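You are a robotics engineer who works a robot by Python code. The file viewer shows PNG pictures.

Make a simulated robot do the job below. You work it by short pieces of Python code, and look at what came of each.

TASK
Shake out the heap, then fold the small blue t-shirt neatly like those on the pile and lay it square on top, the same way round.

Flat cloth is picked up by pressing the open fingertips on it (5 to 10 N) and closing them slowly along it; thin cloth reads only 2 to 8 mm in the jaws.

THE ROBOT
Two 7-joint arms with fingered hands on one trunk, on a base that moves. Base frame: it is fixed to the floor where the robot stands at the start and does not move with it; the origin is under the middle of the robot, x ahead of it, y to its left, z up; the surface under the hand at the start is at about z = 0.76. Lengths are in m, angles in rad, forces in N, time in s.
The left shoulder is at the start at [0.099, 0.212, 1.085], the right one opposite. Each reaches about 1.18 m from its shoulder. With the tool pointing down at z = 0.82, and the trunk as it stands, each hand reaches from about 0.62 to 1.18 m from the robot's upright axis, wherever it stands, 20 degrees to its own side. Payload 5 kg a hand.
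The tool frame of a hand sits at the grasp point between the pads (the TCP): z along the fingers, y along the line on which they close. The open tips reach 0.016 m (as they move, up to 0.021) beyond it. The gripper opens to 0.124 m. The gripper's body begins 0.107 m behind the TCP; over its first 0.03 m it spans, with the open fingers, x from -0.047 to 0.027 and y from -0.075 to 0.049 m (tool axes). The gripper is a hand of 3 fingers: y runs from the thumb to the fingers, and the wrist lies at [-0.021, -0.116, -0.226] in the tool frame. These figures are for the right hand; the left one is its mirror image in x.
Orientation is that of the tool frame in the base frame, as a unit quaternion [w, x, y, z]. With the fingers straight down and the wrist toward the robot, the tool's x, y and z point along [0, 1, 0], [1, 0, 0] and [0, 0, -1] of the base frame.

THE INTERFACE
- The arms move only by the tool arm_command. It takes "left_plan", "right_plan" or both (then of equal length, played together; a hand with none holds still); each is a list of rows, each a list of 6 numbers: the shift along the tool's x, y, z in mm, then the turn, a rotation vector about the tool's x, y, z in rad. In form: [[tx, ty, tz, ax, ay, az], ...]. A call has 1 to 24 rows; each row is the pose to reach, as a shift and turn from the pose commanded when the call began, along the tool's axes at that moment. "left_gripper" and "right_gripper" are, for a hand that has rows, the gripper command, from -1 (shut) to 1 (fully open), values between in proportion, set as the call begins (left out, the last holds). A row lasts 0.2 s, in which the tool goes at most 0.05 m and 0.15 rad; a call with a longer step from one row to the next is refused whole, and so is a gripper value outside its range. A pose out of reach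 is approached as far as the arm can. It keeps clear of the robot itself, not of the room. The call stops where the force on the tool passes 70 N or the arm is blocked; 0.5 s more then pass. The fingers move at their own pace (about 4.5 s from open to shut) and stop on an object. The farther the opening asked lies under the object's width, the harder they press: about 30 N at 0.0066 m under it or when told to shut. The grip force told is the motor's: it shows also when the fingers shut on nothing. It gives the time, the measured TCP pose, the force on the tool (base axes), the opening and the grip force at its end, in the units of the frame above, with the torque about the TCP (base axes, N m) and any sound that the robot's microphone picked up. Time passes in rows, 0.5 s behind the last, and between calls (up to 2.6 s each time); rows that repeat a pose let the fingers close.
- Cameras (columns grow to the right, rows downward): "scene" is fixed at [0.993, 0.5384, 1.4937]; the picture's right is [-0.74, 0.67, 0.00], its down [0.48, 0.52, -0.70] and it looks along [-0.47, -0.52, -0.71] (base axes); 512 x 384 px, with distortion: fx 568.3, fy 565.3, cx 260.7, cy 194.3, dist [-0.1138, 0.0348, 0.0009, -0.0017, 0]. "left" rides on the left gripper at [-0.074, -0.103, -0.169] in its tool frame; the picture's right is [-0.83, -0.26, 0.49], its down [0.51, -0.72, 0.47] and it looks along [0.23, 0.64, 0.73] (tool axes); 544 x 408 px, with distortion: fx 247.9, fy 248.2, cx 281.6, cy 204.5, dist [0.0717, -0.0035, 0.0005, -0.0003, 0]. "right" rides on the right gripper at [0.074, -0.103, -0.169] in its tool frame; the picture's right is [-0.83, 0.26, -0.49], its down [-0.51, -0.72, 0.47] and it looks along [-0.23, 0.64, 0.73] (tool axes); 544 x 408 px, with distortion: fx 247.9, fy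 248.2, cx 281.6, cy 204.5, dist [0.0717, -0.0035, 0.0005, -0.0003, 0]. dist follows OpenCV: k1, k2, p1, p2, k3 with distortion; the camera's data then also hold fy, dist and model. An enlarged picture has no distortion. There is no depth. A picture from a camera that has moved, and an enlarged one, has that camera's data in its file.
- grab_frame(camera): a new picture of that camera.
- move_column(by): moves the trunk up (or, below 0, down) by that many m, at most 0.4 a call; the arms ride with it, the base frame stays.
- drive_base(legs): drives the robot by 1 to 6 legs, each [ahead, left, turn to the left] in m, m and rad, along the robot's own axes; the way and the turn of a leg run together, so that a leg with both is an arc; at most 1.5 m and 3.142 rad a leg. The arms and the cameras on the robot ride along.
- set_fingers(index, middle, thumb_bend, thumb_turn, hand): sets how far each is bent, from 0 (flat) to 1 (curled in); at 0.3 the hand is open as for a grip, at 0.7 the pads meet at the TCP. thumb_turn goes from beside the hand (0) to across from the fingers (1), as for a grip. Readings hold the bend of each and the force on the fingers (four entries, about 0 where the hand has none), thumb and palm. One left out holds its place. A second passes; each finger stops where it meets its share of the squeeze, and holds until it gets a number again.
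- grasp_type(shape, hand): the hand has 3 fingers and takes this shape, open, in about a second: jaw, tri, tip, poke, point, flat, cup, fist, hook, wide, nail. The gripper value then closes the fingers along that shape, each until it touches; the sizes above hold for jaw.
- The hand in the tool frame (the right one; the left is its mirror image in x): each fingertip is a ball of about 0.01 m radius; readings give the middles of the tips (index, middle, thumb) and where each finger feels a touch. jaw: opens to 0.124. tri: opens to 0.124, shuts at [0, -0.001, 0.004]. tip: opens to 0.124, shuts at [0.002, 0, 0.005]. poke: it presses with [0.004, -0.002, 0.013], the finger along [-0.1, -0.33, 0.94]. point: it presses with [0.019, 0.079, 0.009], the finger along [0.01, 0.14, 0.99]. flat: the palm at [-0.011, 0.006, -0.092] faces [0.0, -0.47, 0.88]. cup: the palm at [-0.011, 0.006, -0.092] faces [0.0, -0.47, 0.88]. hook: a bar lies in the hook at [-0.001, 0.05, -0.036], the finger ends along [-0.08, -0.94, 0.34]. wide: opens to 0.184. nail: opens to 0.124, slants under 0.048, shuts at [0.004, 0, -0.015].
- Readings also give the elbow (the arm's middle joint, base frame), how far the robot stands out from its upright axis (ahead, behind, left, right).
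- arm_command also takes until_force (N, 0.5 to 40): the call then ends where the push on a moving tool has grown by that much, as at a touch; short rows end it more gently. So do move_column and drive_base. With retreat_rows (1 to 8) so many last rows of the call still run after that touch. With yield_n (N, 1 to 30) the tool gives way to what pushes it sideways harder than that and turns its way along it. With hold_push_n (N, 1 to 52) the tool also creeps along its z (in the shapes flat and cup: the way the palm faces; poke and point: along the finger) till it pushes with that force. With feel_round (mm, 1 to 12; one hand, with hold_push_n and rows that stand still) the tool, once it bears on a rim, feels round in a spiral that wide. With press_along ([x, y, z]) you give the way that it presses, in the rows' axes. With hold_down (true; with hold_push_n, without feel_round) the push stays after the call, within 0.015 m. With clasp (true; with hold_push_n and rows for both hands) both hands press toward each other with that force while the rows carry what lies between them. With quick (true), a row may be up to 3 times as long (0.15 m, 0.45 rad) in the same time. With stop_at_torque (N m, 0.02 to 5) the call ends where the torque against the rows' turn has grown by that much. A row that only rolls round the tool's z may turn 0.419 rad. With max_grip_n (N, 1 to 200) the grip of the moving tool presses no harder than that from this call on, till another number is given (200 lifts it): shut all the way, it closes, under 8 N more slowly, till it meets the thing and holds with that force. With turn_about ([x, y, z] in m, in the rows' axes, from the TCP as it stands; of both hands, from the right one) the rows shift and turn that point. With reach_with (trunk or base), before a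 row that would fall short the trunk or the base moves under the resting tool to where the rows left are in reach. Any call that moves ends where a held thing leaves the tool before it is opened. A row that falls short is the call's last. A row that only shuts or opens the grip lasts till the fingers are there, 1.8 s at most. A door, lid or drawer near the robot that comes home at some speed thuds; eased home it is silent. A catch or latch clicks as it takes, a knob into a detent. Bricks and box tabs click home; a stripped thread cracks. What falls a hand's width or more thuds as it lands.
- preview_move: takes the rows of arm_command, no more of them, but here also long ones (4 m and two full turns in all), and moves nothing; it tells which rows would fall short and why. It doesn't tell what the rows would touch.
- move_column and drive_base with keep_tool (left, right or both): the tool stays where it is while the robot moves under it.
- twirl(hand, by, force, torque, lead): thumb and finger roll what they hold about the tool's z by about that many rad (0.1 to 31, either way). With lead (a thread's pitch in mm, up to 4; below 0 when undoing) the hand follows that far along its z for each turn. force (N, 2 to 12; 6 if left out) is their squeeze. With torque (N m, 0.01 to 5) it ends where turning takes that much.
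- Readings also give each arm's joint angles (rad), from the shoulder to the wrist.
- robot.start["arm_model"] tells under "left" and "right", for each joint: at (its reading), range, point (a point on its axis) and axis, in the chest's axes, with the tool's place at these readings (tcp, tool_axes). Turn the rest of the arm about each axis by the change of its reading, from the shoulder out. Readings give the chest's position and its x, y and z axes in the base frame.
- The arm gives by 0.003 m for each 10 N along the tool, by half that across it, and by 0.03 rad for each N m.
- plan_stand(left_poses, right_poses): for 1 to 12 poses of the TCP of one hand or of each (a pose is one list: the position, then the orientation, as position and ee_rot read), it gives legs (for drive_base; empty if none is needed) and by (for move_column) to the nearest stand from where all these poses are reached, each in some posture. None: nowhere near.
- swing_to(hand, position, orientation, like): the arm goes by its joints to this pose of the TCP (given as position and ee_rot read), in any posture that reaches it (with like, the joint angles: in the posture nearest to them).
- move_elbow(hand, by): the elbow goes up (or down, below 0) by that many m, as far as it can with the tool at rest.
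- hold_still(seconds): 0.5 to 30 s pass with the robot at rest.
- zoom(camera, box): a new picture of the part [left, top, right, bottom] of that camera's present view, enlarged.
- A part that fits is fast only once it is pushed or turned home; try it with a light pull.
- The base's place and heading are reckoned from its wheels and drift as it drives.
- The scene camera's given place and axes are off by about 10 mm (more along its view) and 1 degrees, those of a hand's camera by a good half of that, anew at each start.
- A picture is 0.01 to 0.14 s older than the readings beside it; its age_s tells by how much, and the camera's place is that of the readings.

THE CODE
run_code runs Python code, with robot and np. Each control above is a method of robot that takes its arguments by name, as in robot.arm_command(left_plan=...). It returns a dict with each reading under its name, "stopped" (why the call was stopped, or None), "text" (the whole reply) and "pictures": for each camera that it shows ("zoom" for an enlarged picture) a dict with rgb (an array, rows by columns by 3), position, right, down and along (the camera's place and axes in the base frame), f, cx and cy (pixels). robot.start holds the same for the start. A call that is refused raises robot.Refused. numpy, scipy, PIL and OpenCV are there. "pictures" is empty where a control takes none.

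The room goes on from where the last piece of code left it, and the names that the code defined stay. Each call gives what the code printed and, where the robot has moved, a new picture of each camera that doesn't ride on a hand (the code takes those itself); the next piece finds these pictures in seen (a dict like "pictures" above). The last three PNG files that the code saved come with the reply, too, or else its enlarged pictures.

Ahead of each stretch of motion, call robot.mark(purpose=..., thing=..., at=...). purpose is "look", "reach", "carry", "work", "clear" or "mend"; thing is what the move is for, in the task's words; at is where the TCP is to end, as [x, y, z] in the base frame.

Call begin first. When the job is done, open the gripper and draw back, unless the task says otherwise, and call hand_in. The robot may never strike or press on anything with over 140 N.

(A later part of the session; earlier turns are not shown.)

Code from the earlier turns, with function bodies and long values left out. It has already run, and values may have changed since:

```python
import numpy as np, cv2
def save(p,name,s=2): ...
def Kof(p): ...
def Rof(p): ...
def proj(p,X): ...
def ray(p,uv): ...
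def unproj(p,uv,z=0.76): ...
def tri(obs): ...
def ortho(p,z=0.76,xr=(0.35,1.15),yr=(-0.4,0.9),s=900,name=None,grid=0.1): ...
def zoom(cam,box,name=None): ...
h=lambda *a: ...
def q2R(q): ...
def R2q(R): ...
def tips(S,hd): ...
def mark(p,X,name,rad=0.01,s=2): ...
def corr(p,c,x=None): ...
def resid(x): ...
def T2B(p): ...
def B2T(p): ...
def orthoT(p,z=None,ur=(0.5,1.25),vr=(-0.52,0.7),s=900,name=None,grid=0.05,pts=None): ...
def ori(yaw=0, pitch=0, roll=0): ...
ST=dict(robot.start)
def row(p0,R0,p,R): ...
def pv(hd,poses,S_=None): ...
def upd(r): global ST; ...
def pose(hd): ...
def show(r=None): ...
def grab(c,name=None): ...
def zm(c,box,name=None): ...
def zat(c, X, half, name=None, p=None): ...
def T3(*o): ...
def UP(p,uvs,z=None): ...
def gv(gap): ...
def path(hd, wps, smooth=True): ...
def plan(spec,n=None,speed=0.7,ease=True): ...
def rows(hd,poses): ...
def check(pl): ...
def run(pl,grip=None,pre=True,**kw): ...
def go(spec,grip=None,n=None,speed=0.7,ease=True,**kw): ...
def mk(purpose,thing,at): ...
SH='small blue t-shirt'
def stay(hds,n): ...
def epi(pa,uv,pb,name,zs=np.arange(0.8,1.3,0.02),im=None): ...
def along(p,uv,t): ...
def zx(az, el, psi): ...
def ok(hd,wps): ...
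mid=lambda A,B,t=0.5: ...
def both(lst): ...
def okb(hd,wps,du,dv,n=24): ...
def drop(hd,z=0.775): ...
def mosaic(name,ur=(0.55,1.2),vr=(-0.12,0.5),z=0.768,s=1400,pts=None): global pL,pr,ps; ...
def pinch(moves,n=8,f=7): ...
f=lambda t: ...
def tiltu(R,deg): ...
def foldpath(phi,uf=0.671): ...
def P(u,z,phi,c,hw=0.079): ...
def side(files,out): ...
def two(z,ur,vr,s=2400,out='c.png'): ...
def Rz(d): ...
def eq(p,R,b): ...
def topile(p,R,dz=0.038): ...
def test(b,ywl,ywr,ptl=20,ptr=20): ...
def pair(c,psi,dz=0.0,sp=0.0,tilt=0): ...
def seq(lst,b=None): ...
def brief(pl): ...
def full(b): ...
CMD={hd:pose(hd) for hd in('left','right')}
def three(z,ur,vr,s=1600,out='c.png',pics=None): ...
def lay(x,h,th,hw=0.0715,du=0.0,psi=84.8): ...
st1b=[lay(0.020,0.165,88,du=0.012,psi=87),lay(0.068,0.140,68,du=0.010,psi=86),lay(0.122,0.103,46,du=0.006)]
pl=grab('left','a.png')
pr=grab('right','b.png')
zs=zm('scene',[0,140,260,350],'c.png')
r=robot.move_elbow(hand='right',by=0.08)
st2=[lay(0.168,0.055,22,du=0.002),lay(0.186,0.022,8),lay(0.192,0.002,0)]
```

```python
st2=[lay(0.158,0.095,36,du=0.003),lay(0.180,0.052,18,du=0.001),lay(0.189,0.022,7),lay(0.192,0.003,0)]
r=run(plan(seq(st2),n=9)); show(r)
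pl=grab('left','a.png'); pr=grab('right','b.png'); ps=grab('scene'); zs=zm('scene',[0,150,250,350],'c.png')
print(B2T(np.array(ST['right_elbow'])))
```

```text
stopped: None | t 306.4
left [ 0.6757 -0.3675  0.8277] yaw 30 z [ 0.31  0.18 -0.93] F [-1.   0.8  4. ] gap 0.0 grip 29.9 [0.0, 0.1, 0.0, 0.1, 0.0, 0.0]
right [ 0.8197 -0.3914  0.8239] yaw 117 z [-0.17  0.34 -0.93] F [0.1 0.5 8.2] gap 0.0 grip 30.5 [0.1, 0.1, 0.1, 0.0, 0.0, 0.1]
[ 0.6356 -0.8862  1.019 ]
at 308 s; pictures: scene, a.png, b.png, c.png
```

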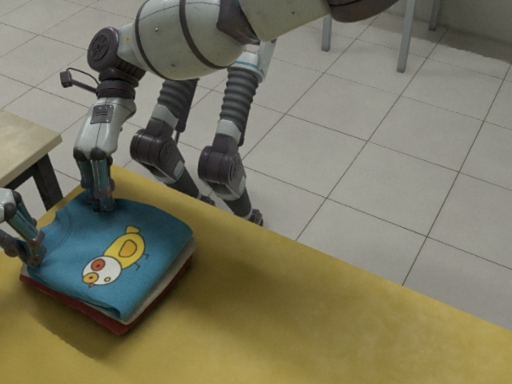

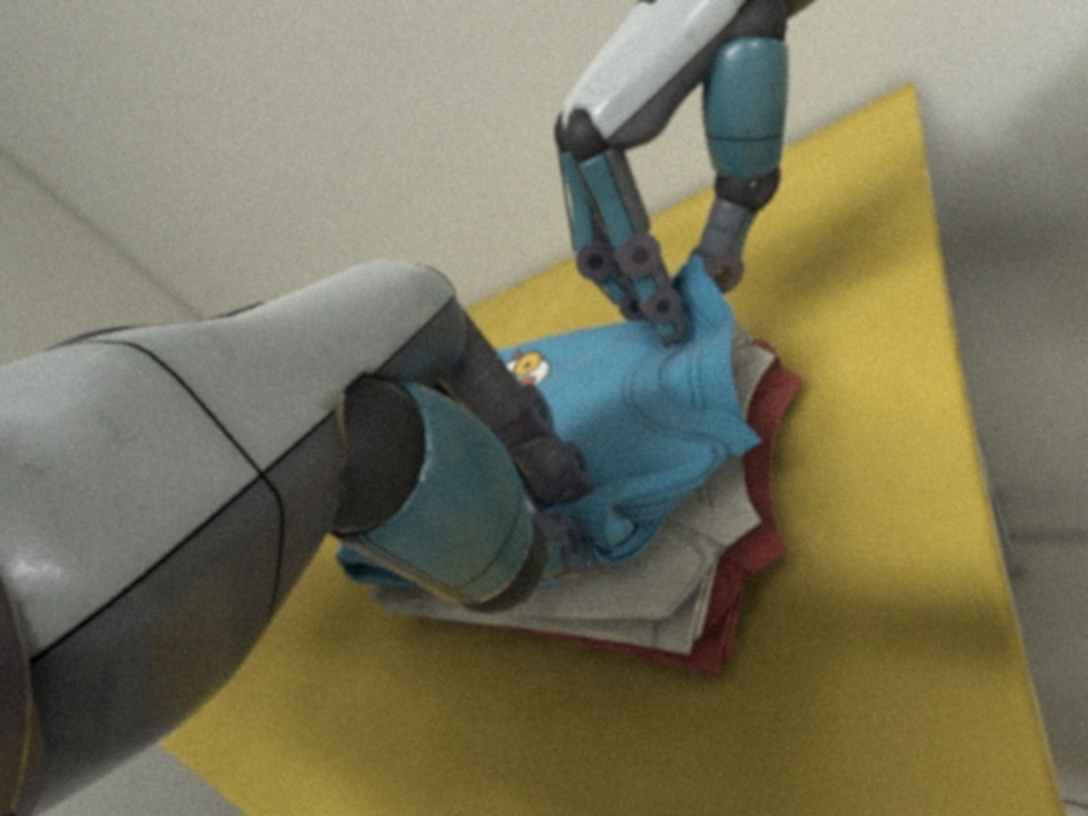

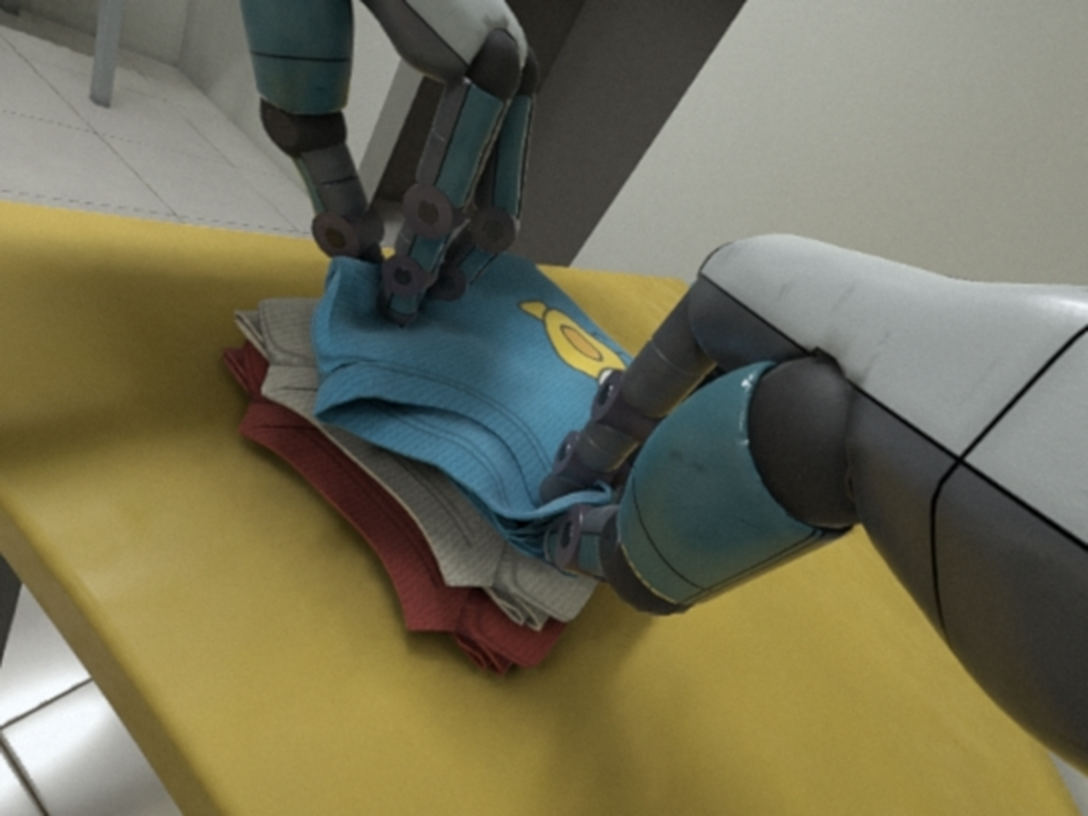

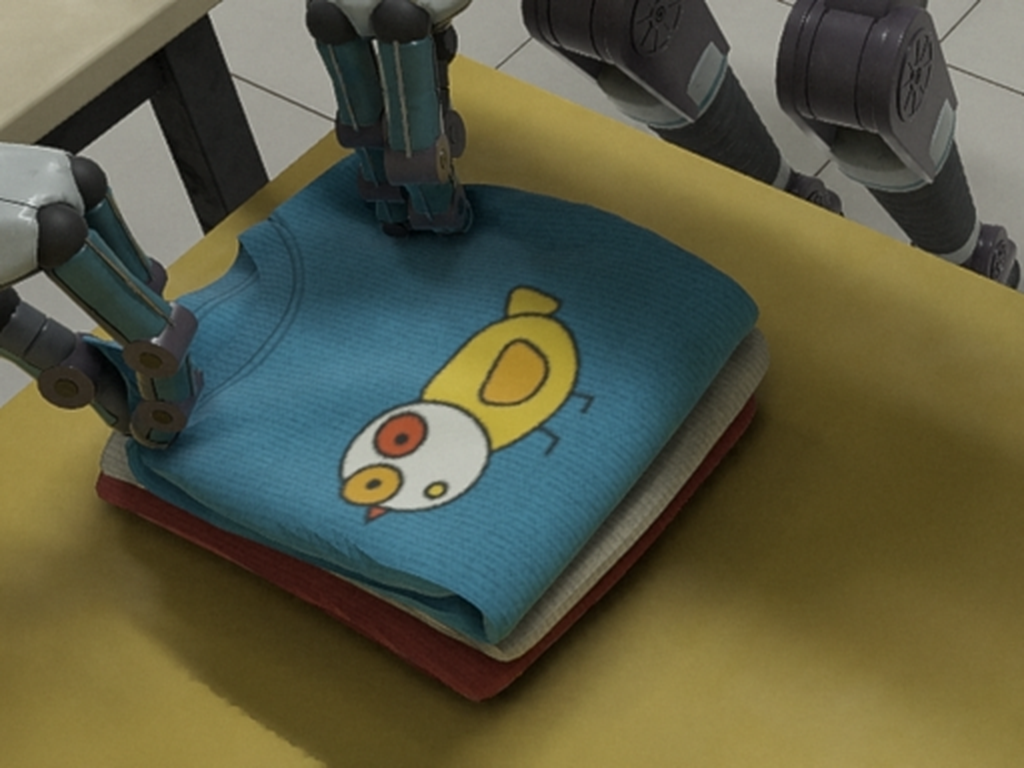

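```python
mk('clear','folded '+SH,[0.62,-0.40,0.84])
pl_={hd:[(CMD[hd][0]+[0,0,(0.011 if hd=='left' else 0.014)*min(1,(i+1)/3)],CMD[hd][1]) for i in range(6)] for hd in CMD}
out={}
for hd in CMD:
    p,R=pl_[hd][-1]; y=R[:,1].copy(); y[2]=0; y/=np.linalg.norm(y)
    out[hd]=[(p,R),(p-y*0.03,R),(p-y*0.062+[0,0,-0.004],R)]
print(brief(plan(out,n=10)))
r=run(pl_,grip={'left':0.03,'right':0.03},pre=False); show(r)
zm('left',[220,160,420,340],'a.png'); zm('right',[180,160,380,340],'b.png'); zs=zm('scene',[0,150,250,350],'c.png')
```

```text
every row is in reach
stopped: None | t 309.4
left [ 0.6769 -0.3676  0.837 ] yaw 30 z [ 0.31  0.18 -0.93] F [0.3 0.3 0.3] gap 0.0308 grip 0.0 [0.0, 0.1, 0.0, 0.1, 0.1, 0.0]
right [ 0.8196 -0.3923  0.8327] yaw 117 z [-0.17  0.33 -0.93] F [ 0.1 -0.1  0. ] gap 0.0287 grip 0.1 [0.0, 0.0, 0.1, 0.0, 0.1, 0.0]
at 310 s; pictures: scene, a.png, b.png, c.png
```

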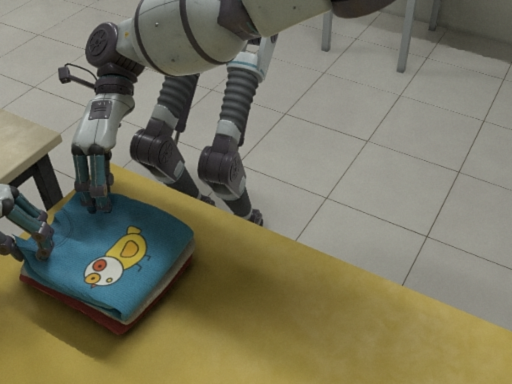

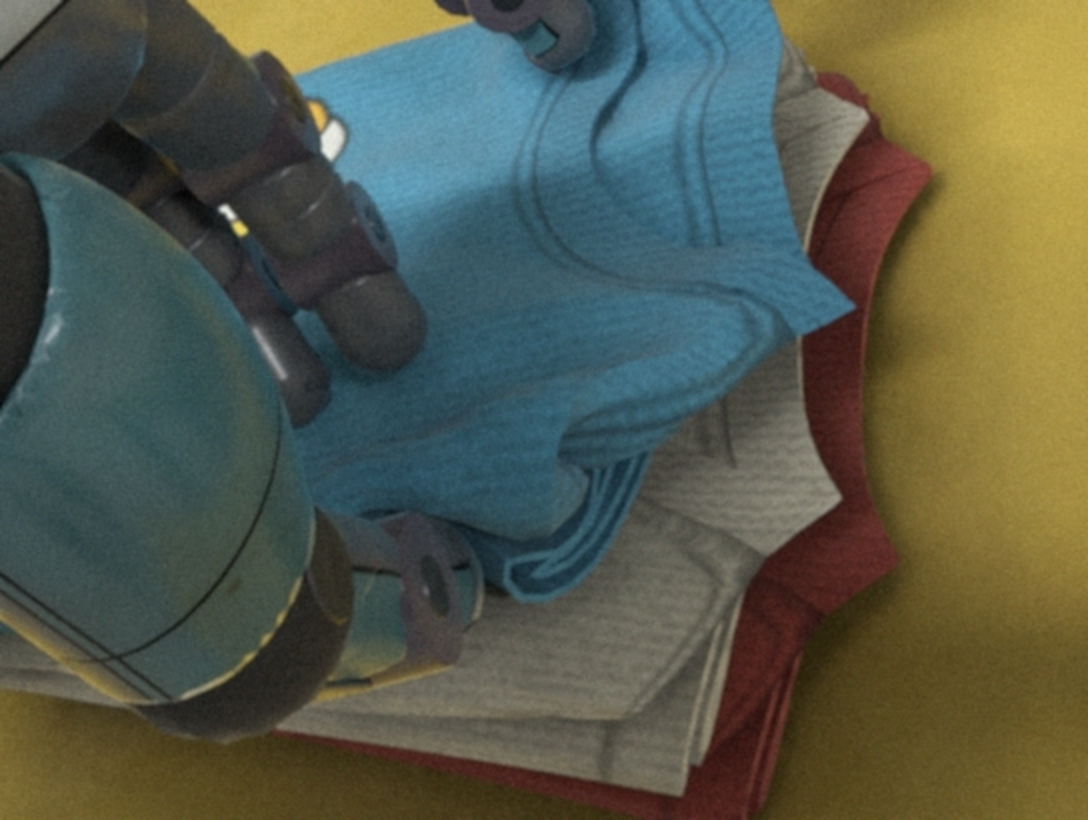

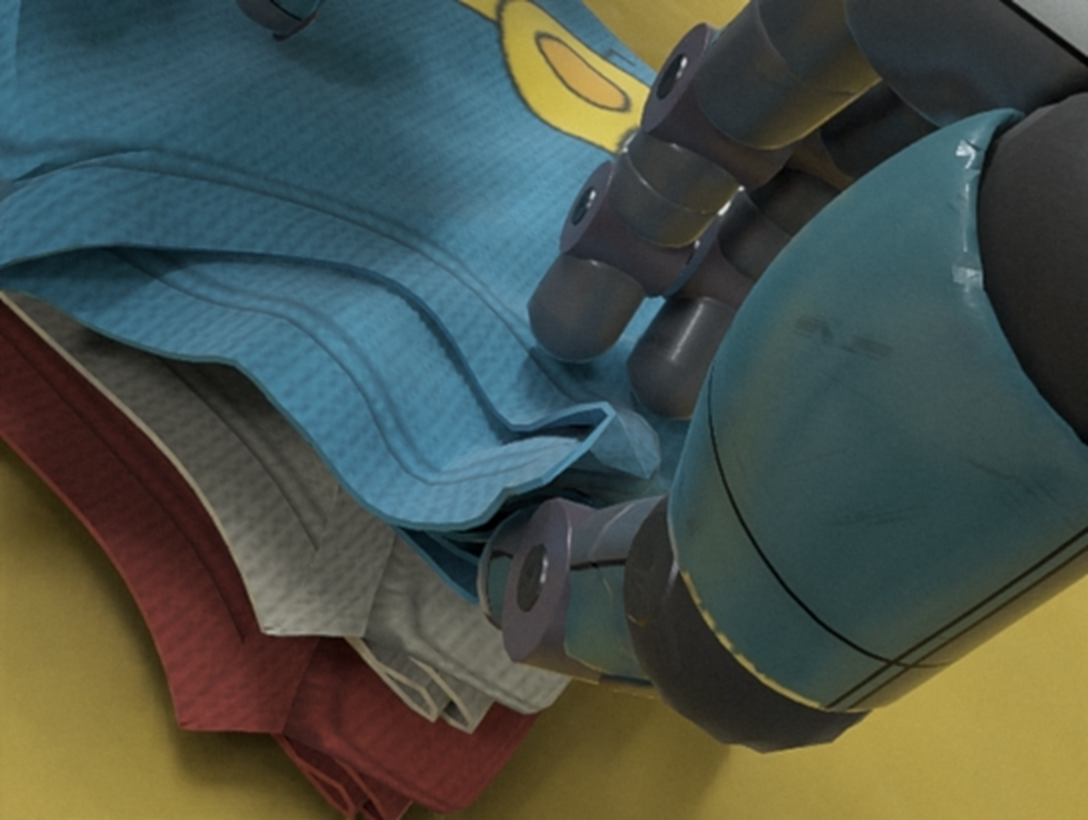

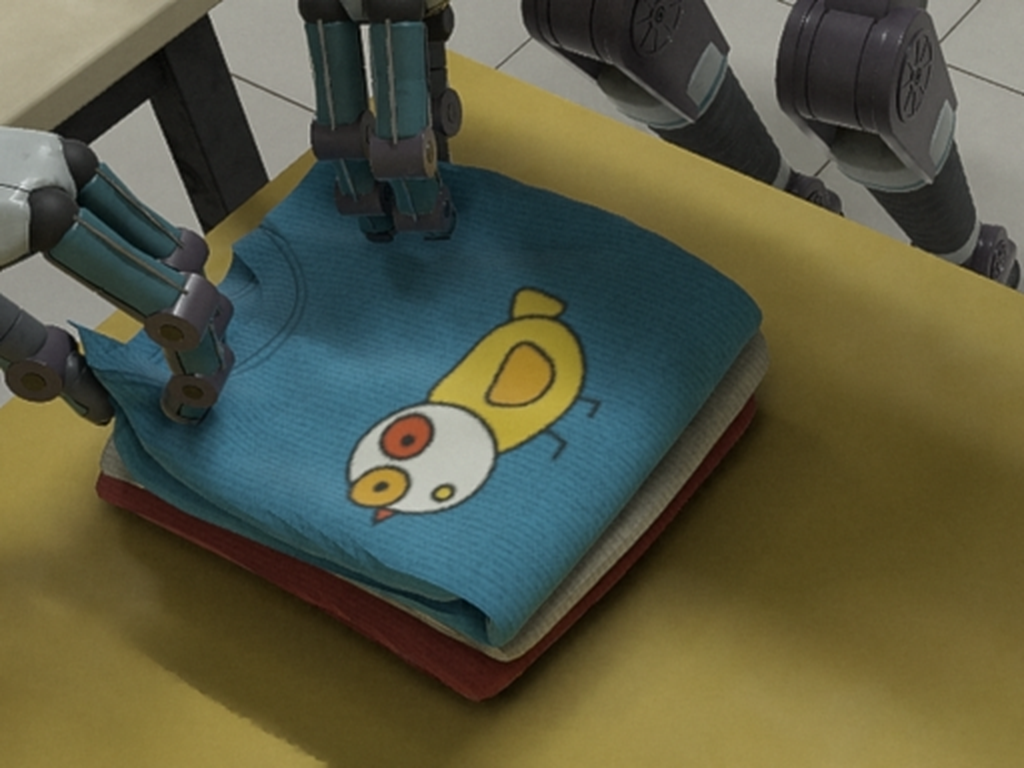

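```python
out={}
for hd in CMD:
    p,R=CMD[hd]; y=R[:,1].copy(); y[2]=0; y/=np.linalg.norm(y)
    out[hd]=[(p-y*0.025,R),(p-y*0.048+[0,0,-0.008],R),(p-y*0.075+[0,0,-0.012],R)]
pln=plan(out,n=7); print(brief(pln))
r=run(pln); show(r)
pl=grab('left','a.png'); pr=grab('right','b.png'); ps=grab('scene'); zs=zm('scene',[0,150,250,350],'c.png')
print(B2T(np.array(ST['right_elbow'])))
```

```text
every row is in reach
stopped: None | t 311.8
left [ 0.6129 -0.4057  0.825 ] yaw 30 z [ 0.31  0.17 -0.93] F [0.7 0.7 0.2] gap 0.0287 grip 0.1 [0.0, 0.0, 0.0, 0.0, 0.0, 0.1]
right [ 0.8534 -0.4586  0.8211] yaw 117 z [-0.17  0.33 -0.93] F [-0.7  0.4  0.1] gap 0.0292 grip 0.0 [0.0, 0.0, 0.1, 0.0, 0.0, 0.0]
[ 0.631  -0.9153  1.0191]
at 312 s; pictures: scene, a.png, b.png, c.png
```

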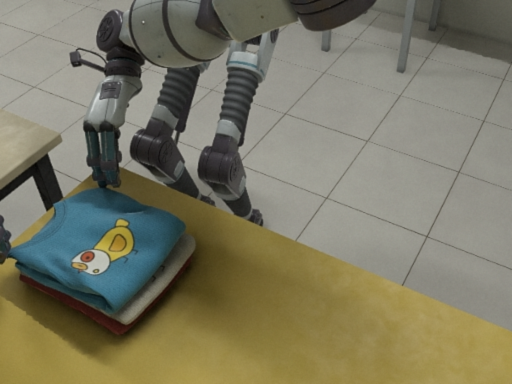

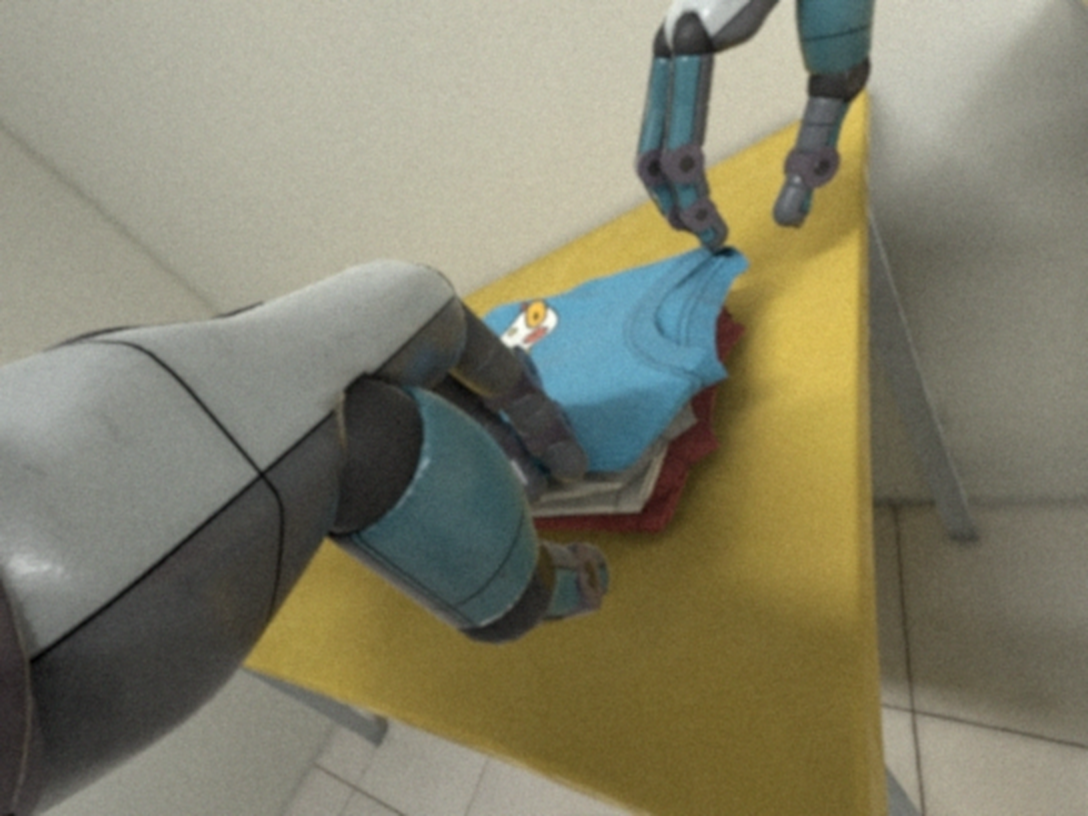

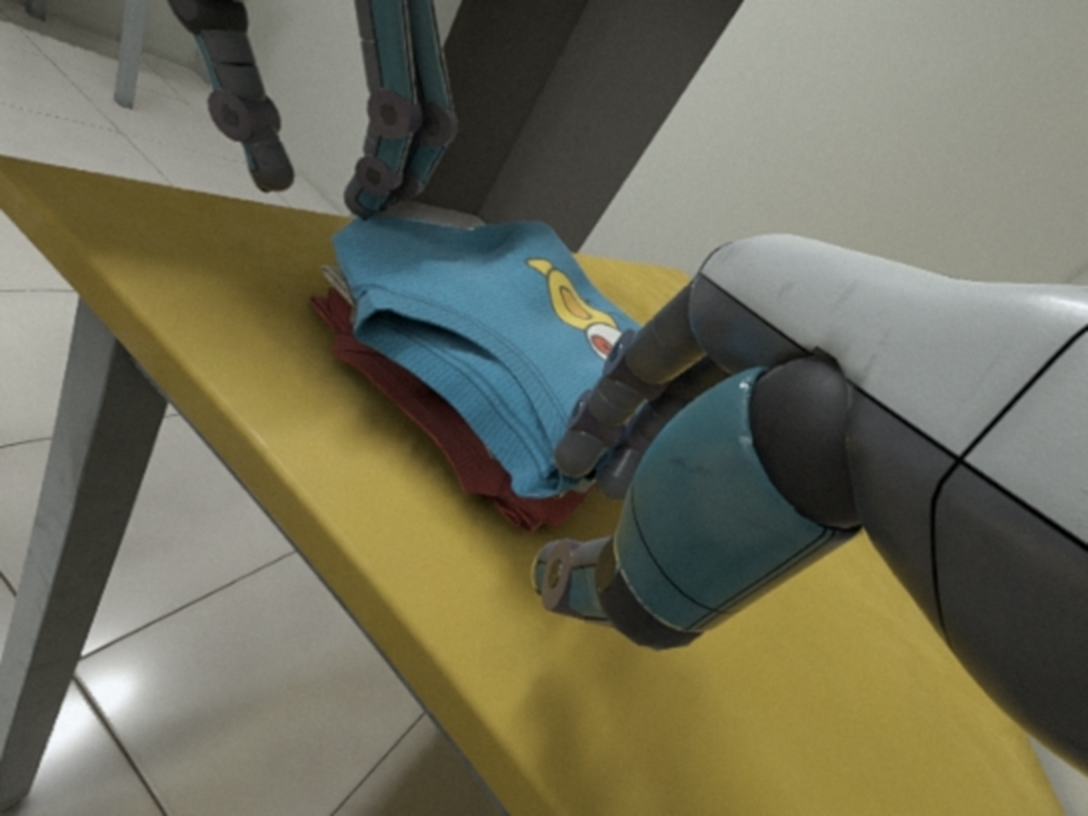

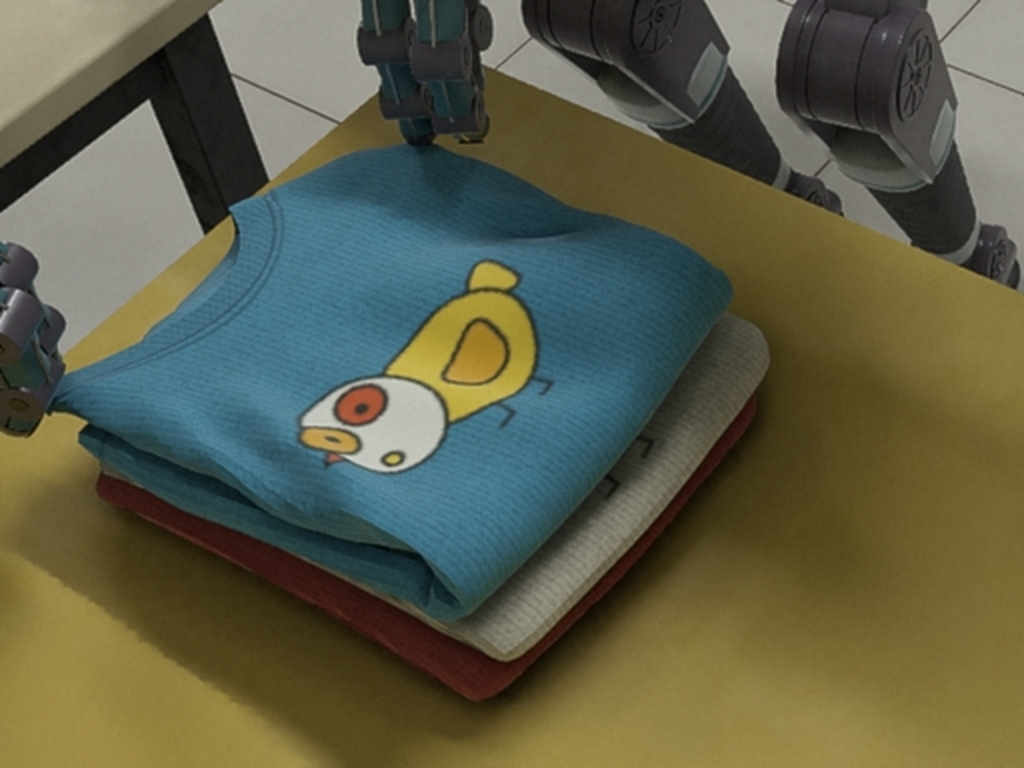

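```python
mk('mend','folded '+SH,[0.66,-0.33,0.90])
pL,RL_=CMD['left']; pR,RR_=CMD['right']
pln=plan({'left':[(pL+[0,0,0.03],None),([0.64,-0.36,0.905],ori(15,14))],'right':[(pR+[0,0,0.03],None),([0.845,-0.40,0.905],ori(100,14))]},n=6); print(brief(pln))
r=run(pln); show(r)
pl=grab('left','a.png'); pr=grab('right','b.png'); ps=grab('scene'); zs=zm('scene',[0,150,250,350],'c.png')
```

```text
left hand would fall short: row 1, 2, 3, 4 (row 1: joint 4 at its end (1 is at the shoulder); short by 0.015 m and 0.0 rad; another posture 
NOT RUN: left hand would fall short: row 1, 2, 3, 4 (row 1: joint 4 at its end (1 is at the shoulder); short by 0.015 m and 0.0 rad; another posture of the arm reaches the last pose; with reach_with the robot looks for a place from which the rows are in reach)
left fingertips at the last pose, as now bent (base frame): [[0.744, -0.149, 0.906], [0.732, -0.13, 0.907], [0.698, -0.17, 0.895]]
right fingertips at the last pose, as now bent (base frame): [[0.907, -0.115, 0.907], [0.927, -0.105, 0.907], [0.936, -0.155, 0.895]]
Traceback (most recent call last):
  File "code159", line 4, in <module>
    r=run(pln); show(r)
  File "code17", line 35, in run
    if not tx.startswith('every'): print('NOT RUN:',tx); raise RuntimeError('reach')
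                                                         ^^^^^^^^^^^^^^^^^^^^^^^^^^^
RuntimeError: reach
at 312 s; pictures: scene
```

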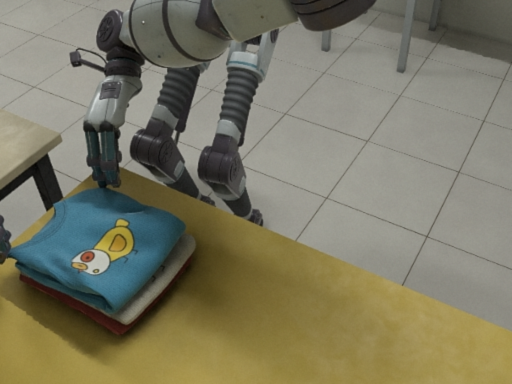

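```python
print('red eye',T3((zs,(361,407)),(pr,(600,345))),T3((pl,(539,336)),(pr,(600,345))))
print('before',UP(zs,[(407,438)],0.822),'now',UP(zs,[(361,407)],0.822))
print('tail',T3((zs,(475,265)),(pr,(528,262))))
print('hem far corner',UP(zs,[(80,440)],0.805),' spine far',UP(zs,[(455,620)],0.805),'spine near',UP(zs,[(732,290)],0.815))
print('L tip',T3((zs,(232,207)),(pr,(356,335))),T3((pl,(726,375)),(pr,(356,335))))
three(0.812,(0.60,0.90),(-0.48,-0.16),pics=(pl,pr,zs))
zl=zm('left',[240,100,400,290],'a.png'); zr=zm('right',[140,90,330,280],'b.png')
```

```text
red eye (array([ 0.78  , -0.3022,  0.8265]), array([0.0002, 0.0002])) (array([ 0.7808, -0.3046,  0.8274]), array([0.0002, 0.0002]))
before [[ 0.7804 -0.2782  0.822 ]] now [[ 0.7776 -0.3058  0.822 ]]
tail (array([ 0.7022, -0.3059,  0.8374]), array([0.0004, 0.0004]))
hem far corner [[ 0.8408 -0.409   0.805 ]]  spine far [[ 0.8299 -0.2137  0.805 ]] spine near [[ 0.6446 -0.2157  0.815 ]]
L tip (array([ 0.7134, -0.4541,  0.8013]), array([0.0049, 0.0049])) (array([ 0.716 , -0.4503,  0.7982]), array([0.0018, 0.0018]))
at 312 s; pictures: c.png, a.png, b.png
```

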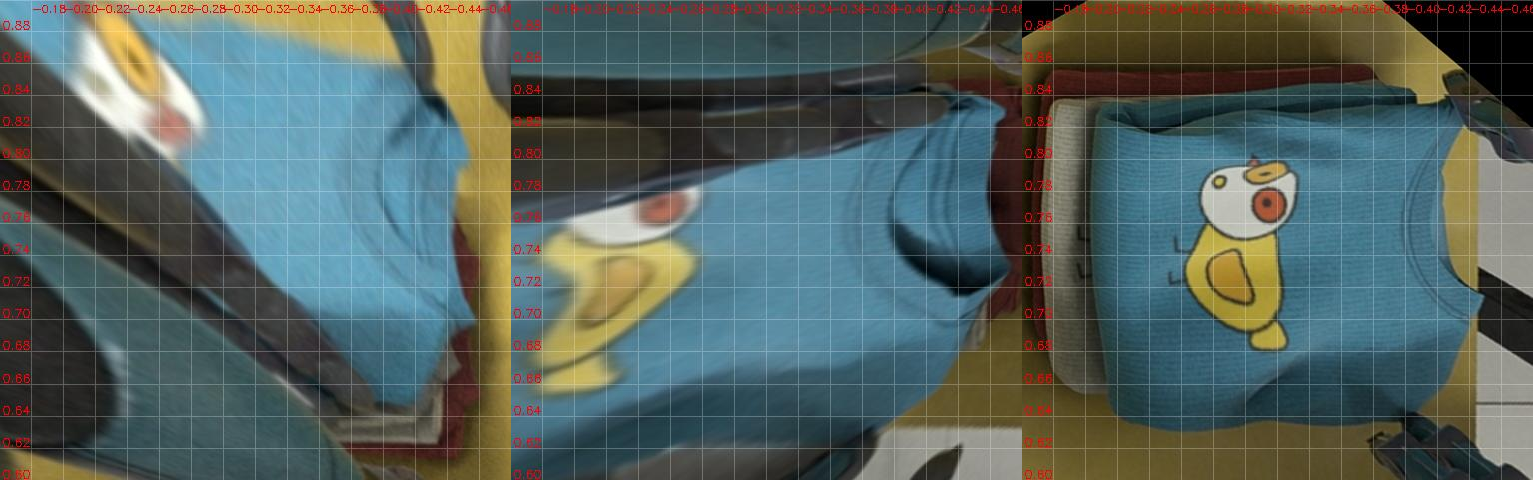

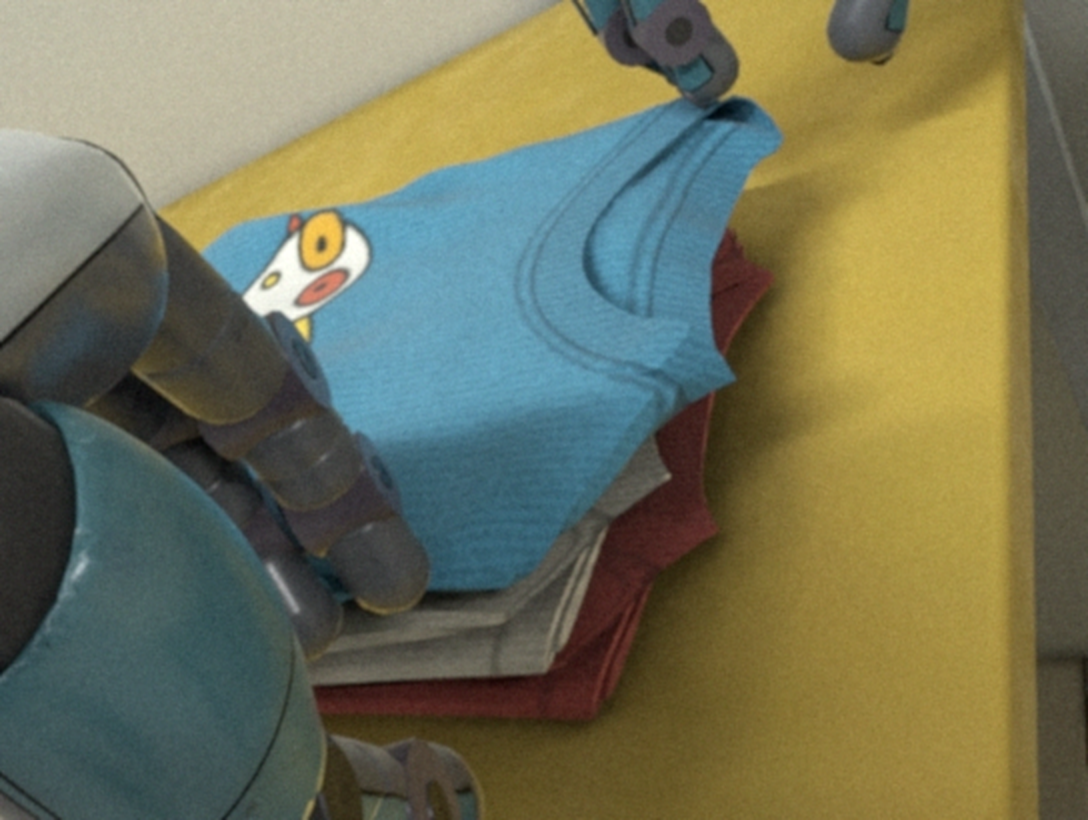

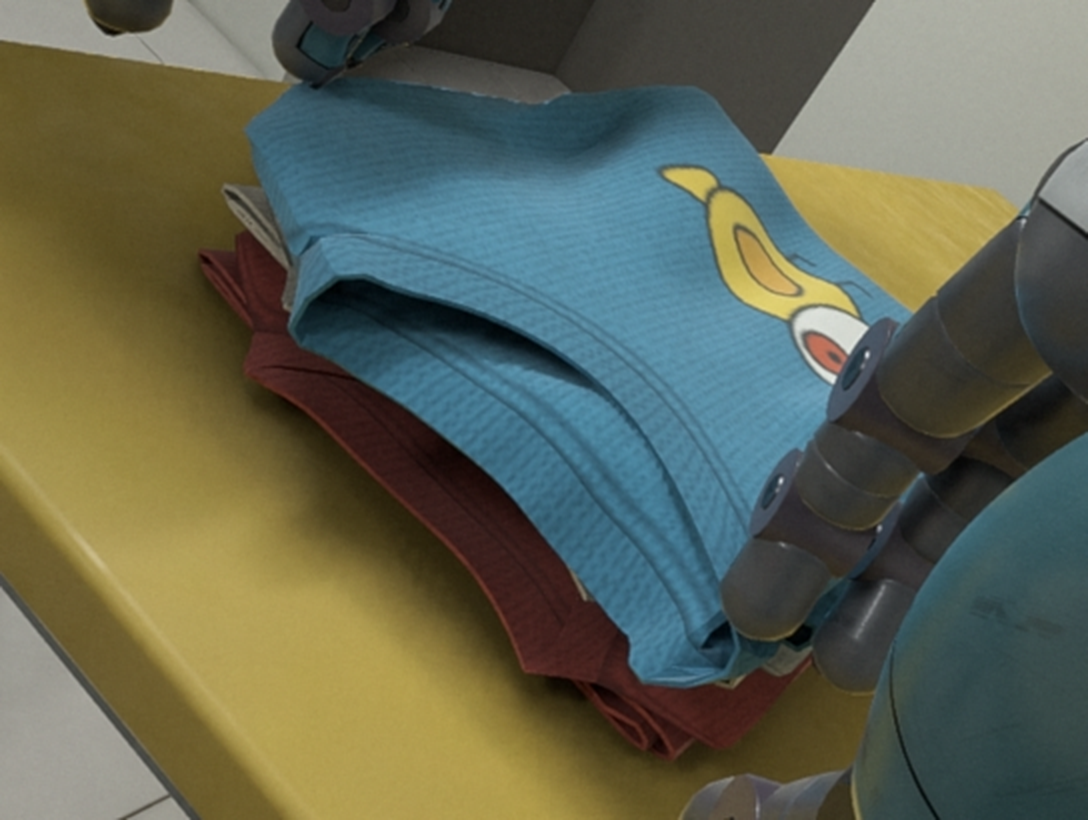

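```python
mk('mend','folded '+SH,[0.74,-0.238,0.833])
pln=plan({'left':[(pL+[0.004,0.002,0.03],ori(28,8)),([0.675,-0.335,0.89],ori(15,2)),([0.738,-0.268,0.87],ori(3,-1))],
          'right':[(pR+[0,0,0.035],ori(115,18)),([0.85,-0.49,0.91],ori(105,14)),([0.84,-0.52,0.95],ori(92,10))]},n=11); print(brief(pln))
r=run(pln,grip={'left':0.085}); show(r)
print(np.round(B2T(np.array(tips(ST,'left'))),4))
pl=grab('left','a.png'); pr=grab('right','b.png'); ps=grab('scene'); zs=zm('scene',[0,150,250,350],'c.png')
```

```text
every row is in reach
stopped: None | t 315.1
left [ 0.7386 -0.2689  0.8705] yaw 3 z [-0.02  0.   -1.  ] F [0.3 0.4 0.4] gap 0.0859 grip 0.1 [0.0, 0.0, 0.0, 0.0, 0.0, 0.0]
right [ 0.8396 -0.5209  0.9501] yaw 92 z [-0.01  0.18 -0.98] F [-0.2 -0.2  0. ] gap 0.0303 grip 0.0 [0.1, 0.1, 0.0, 0.1, 0.0, 0.1]
[[ 0.7913 -0.2746  0.8647]
 [ 0.79   -0.2505  0.8652]
 [ 0.6852 -0.271   0.8674]]
at 315 s; pictures: scene, a.png, b.png, c.png
```

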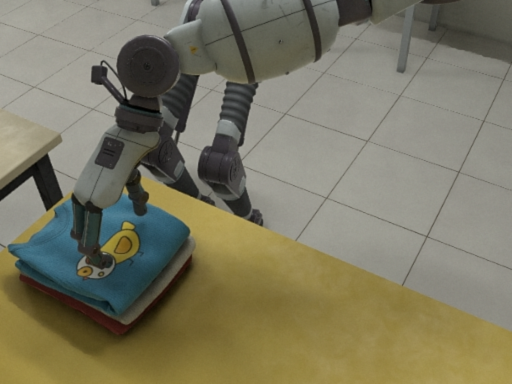

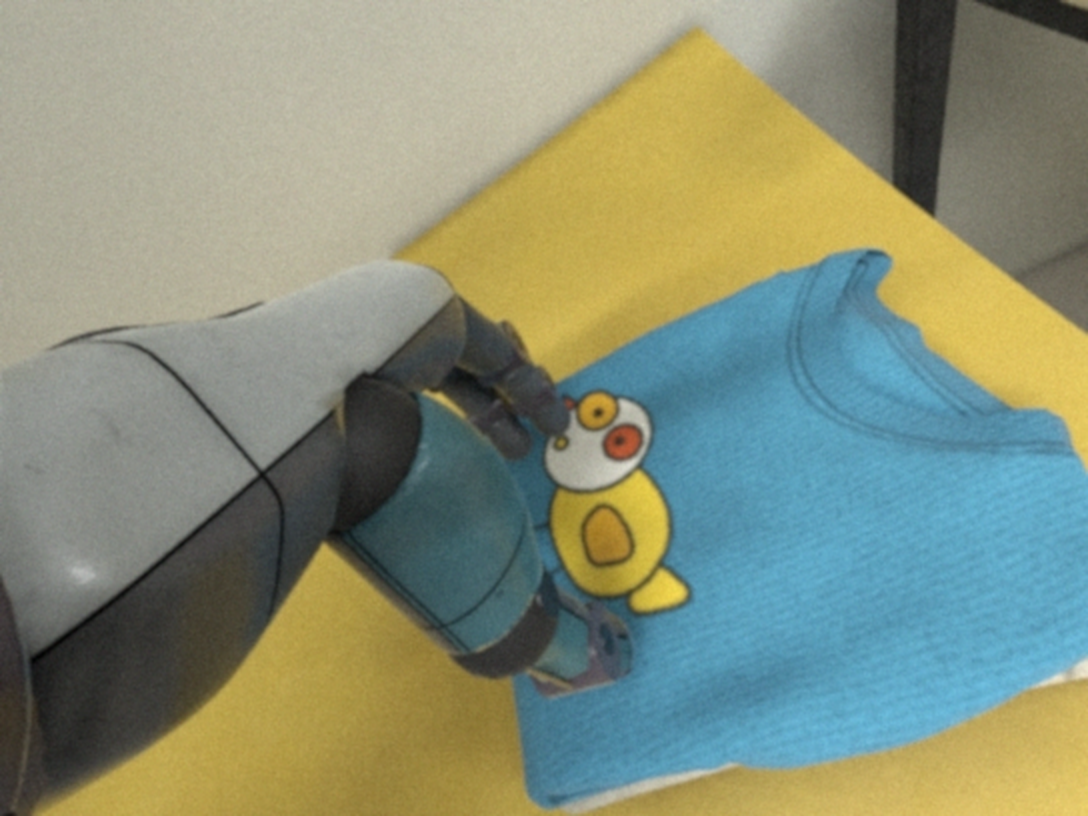

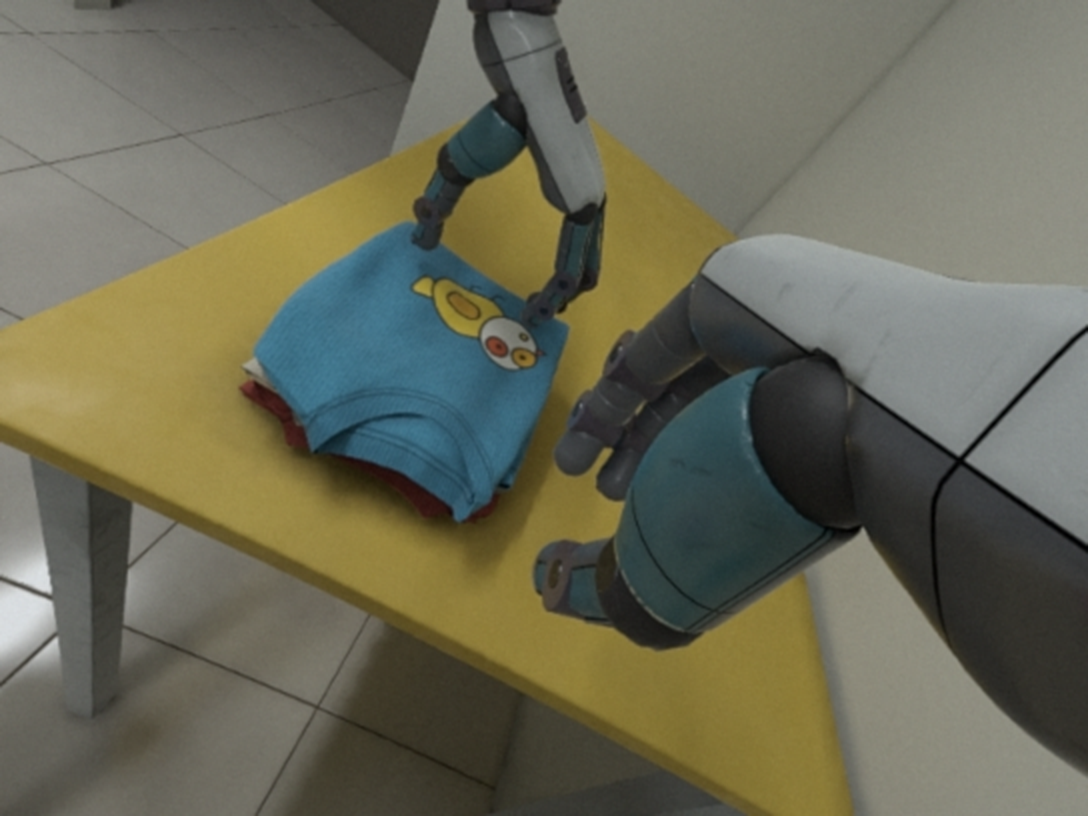

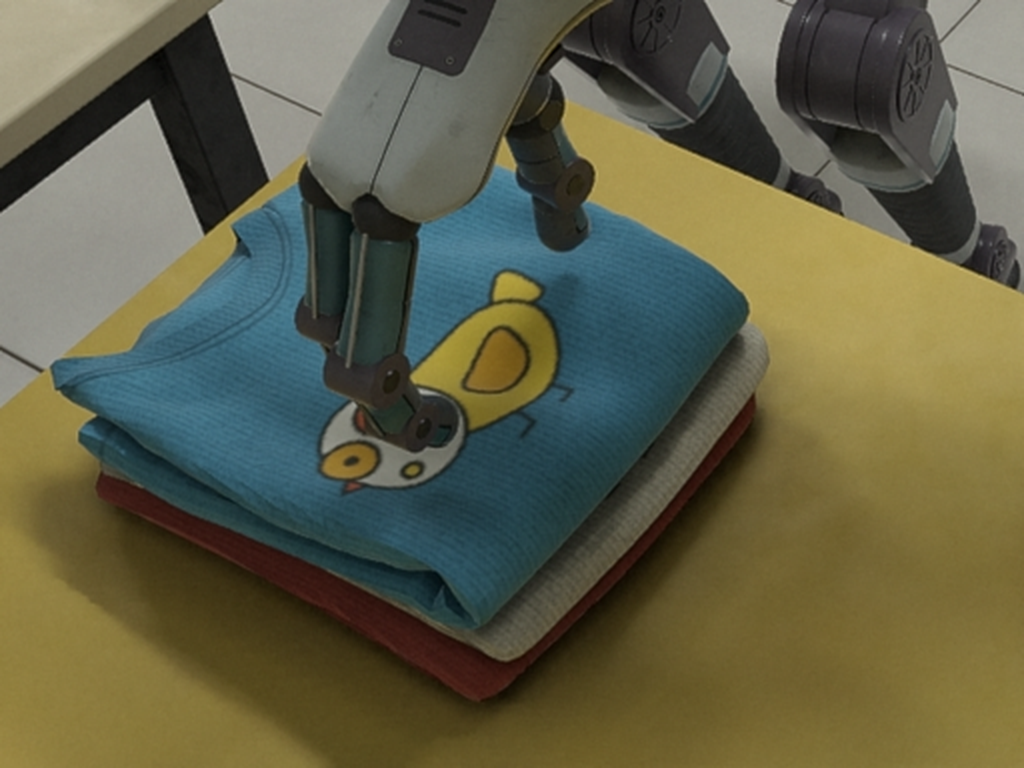

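```python
print('spine far',UP(zs,[(478,626)],0.805),'near',UP(zs,[(747,305)],0.815))
print('R tip',T3((zs,(53,362)),(pr,(458,521))),T3((pl,(892,262)),(pr,(458,521))))
print('L tip',T3((zs,(233,225)),(pr,(312,452))))
print('red eye',T3((pl,(622,441)),(pr,(497,346))),'tail',T3((pl,(690,598)),(pr,(413,289))))
three(0.812,(0.60,0.90),(-0.48,-0.16),pics=(pl,pr,zs))
```

```text
spine far [[ 0.8276 -0.2042  0.805 ]] near [[ 0.6485 -0.2049  0.815 ]]
R tip (array([ 0.8185, -0.4529,  0.8051]), array([0.0018, 0.0018])) (array([ 0.8216, -0.4514,  0.8033]), array([0.0013, 0.0013]))
L tip (array([ 0.7157, -0.4531,  0.7966]), array([0.002, 0.002]))
red eye (array([ 0.7824, -0.2952,  0.8304]), array([0.0008, 0.0008])) tail (array([ 0.6999, -0.2991,  0.8351]), array([0.0003, 0.0003]))
at 315 s; pictures: c.png
```

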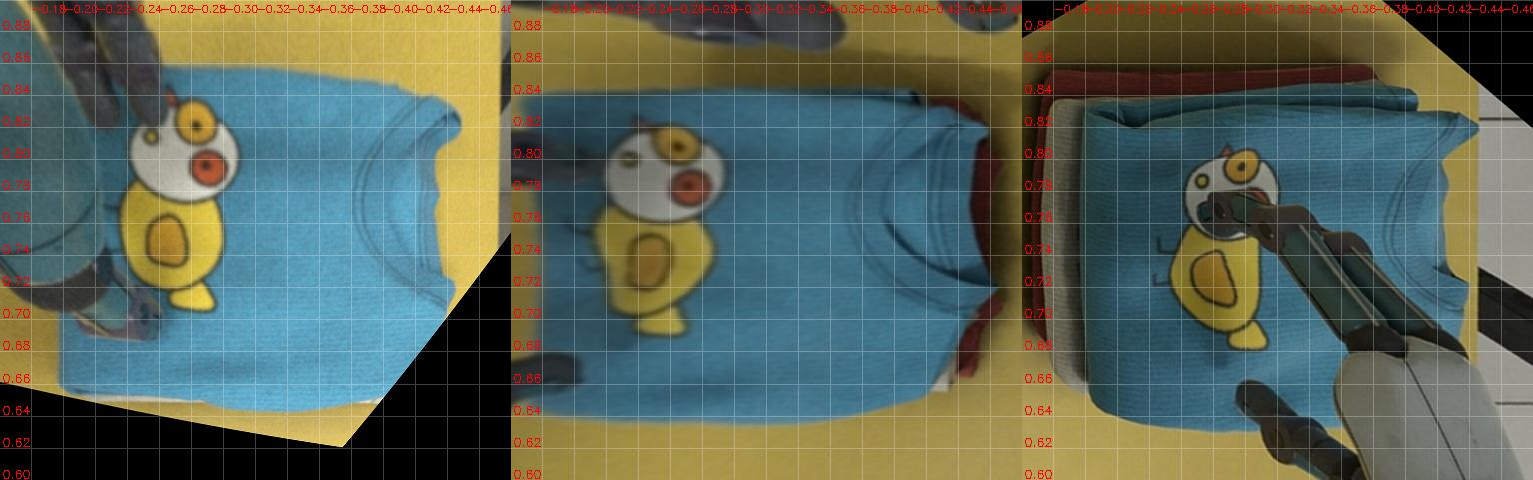

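```python
r=go({'left':[([0.738,-0.272,0.831],None)]},n=3); show(r)
r=go({'left':[([0.737,-0.242,0.830],None)]},n=4); show(r)
pl=grab('left','a.png'); pr=grab('right','b.png'); ps=grab('scene'); zs=zm('scene',[0,150,250,350],'c.png')
```

```text
stopped: None | t 316.1
left [ 0.738  -0.2731  0.8325] yaw 3 z [-0.02  0.   -1.  ] F [0.  1.  1.6] gap 0.0859 grip 0.0 [0.1, 0.0, 0.1, 0.1, 0.0, 0.1]
right [ 0.8394 -0.5207  0.9499] yaw 92 z [-0.01  0.18 -0.98] F [-0.2 -0.  -0.1] gap 0.0303 grip 0.0 [0.0, 0.1, 0.1, 0.0, 0.0, 0.1]
stopped: None | t 317.5
left [ 0.7372 -0.2434  0.8308] yaw 3 z [-0.02 -0.   -1.  ] F [-0.4 -1.2  2.3] gap 0.0852 grip 0.0 [0.0, 0.0, 0.0, 0.1, 0.0, 0.1]
right [ 0.8394 -0.521   0.9498] yaw 92 z [-0.01  0.18 -0.98] F [0.  0.  0.1] gap 0.0303 grip 0.0 [0.0, 0.0, 0.0, 0.0, 0.1, 0.1]
at 319 s; pictures: scene, a.png, b.png, c.png
```

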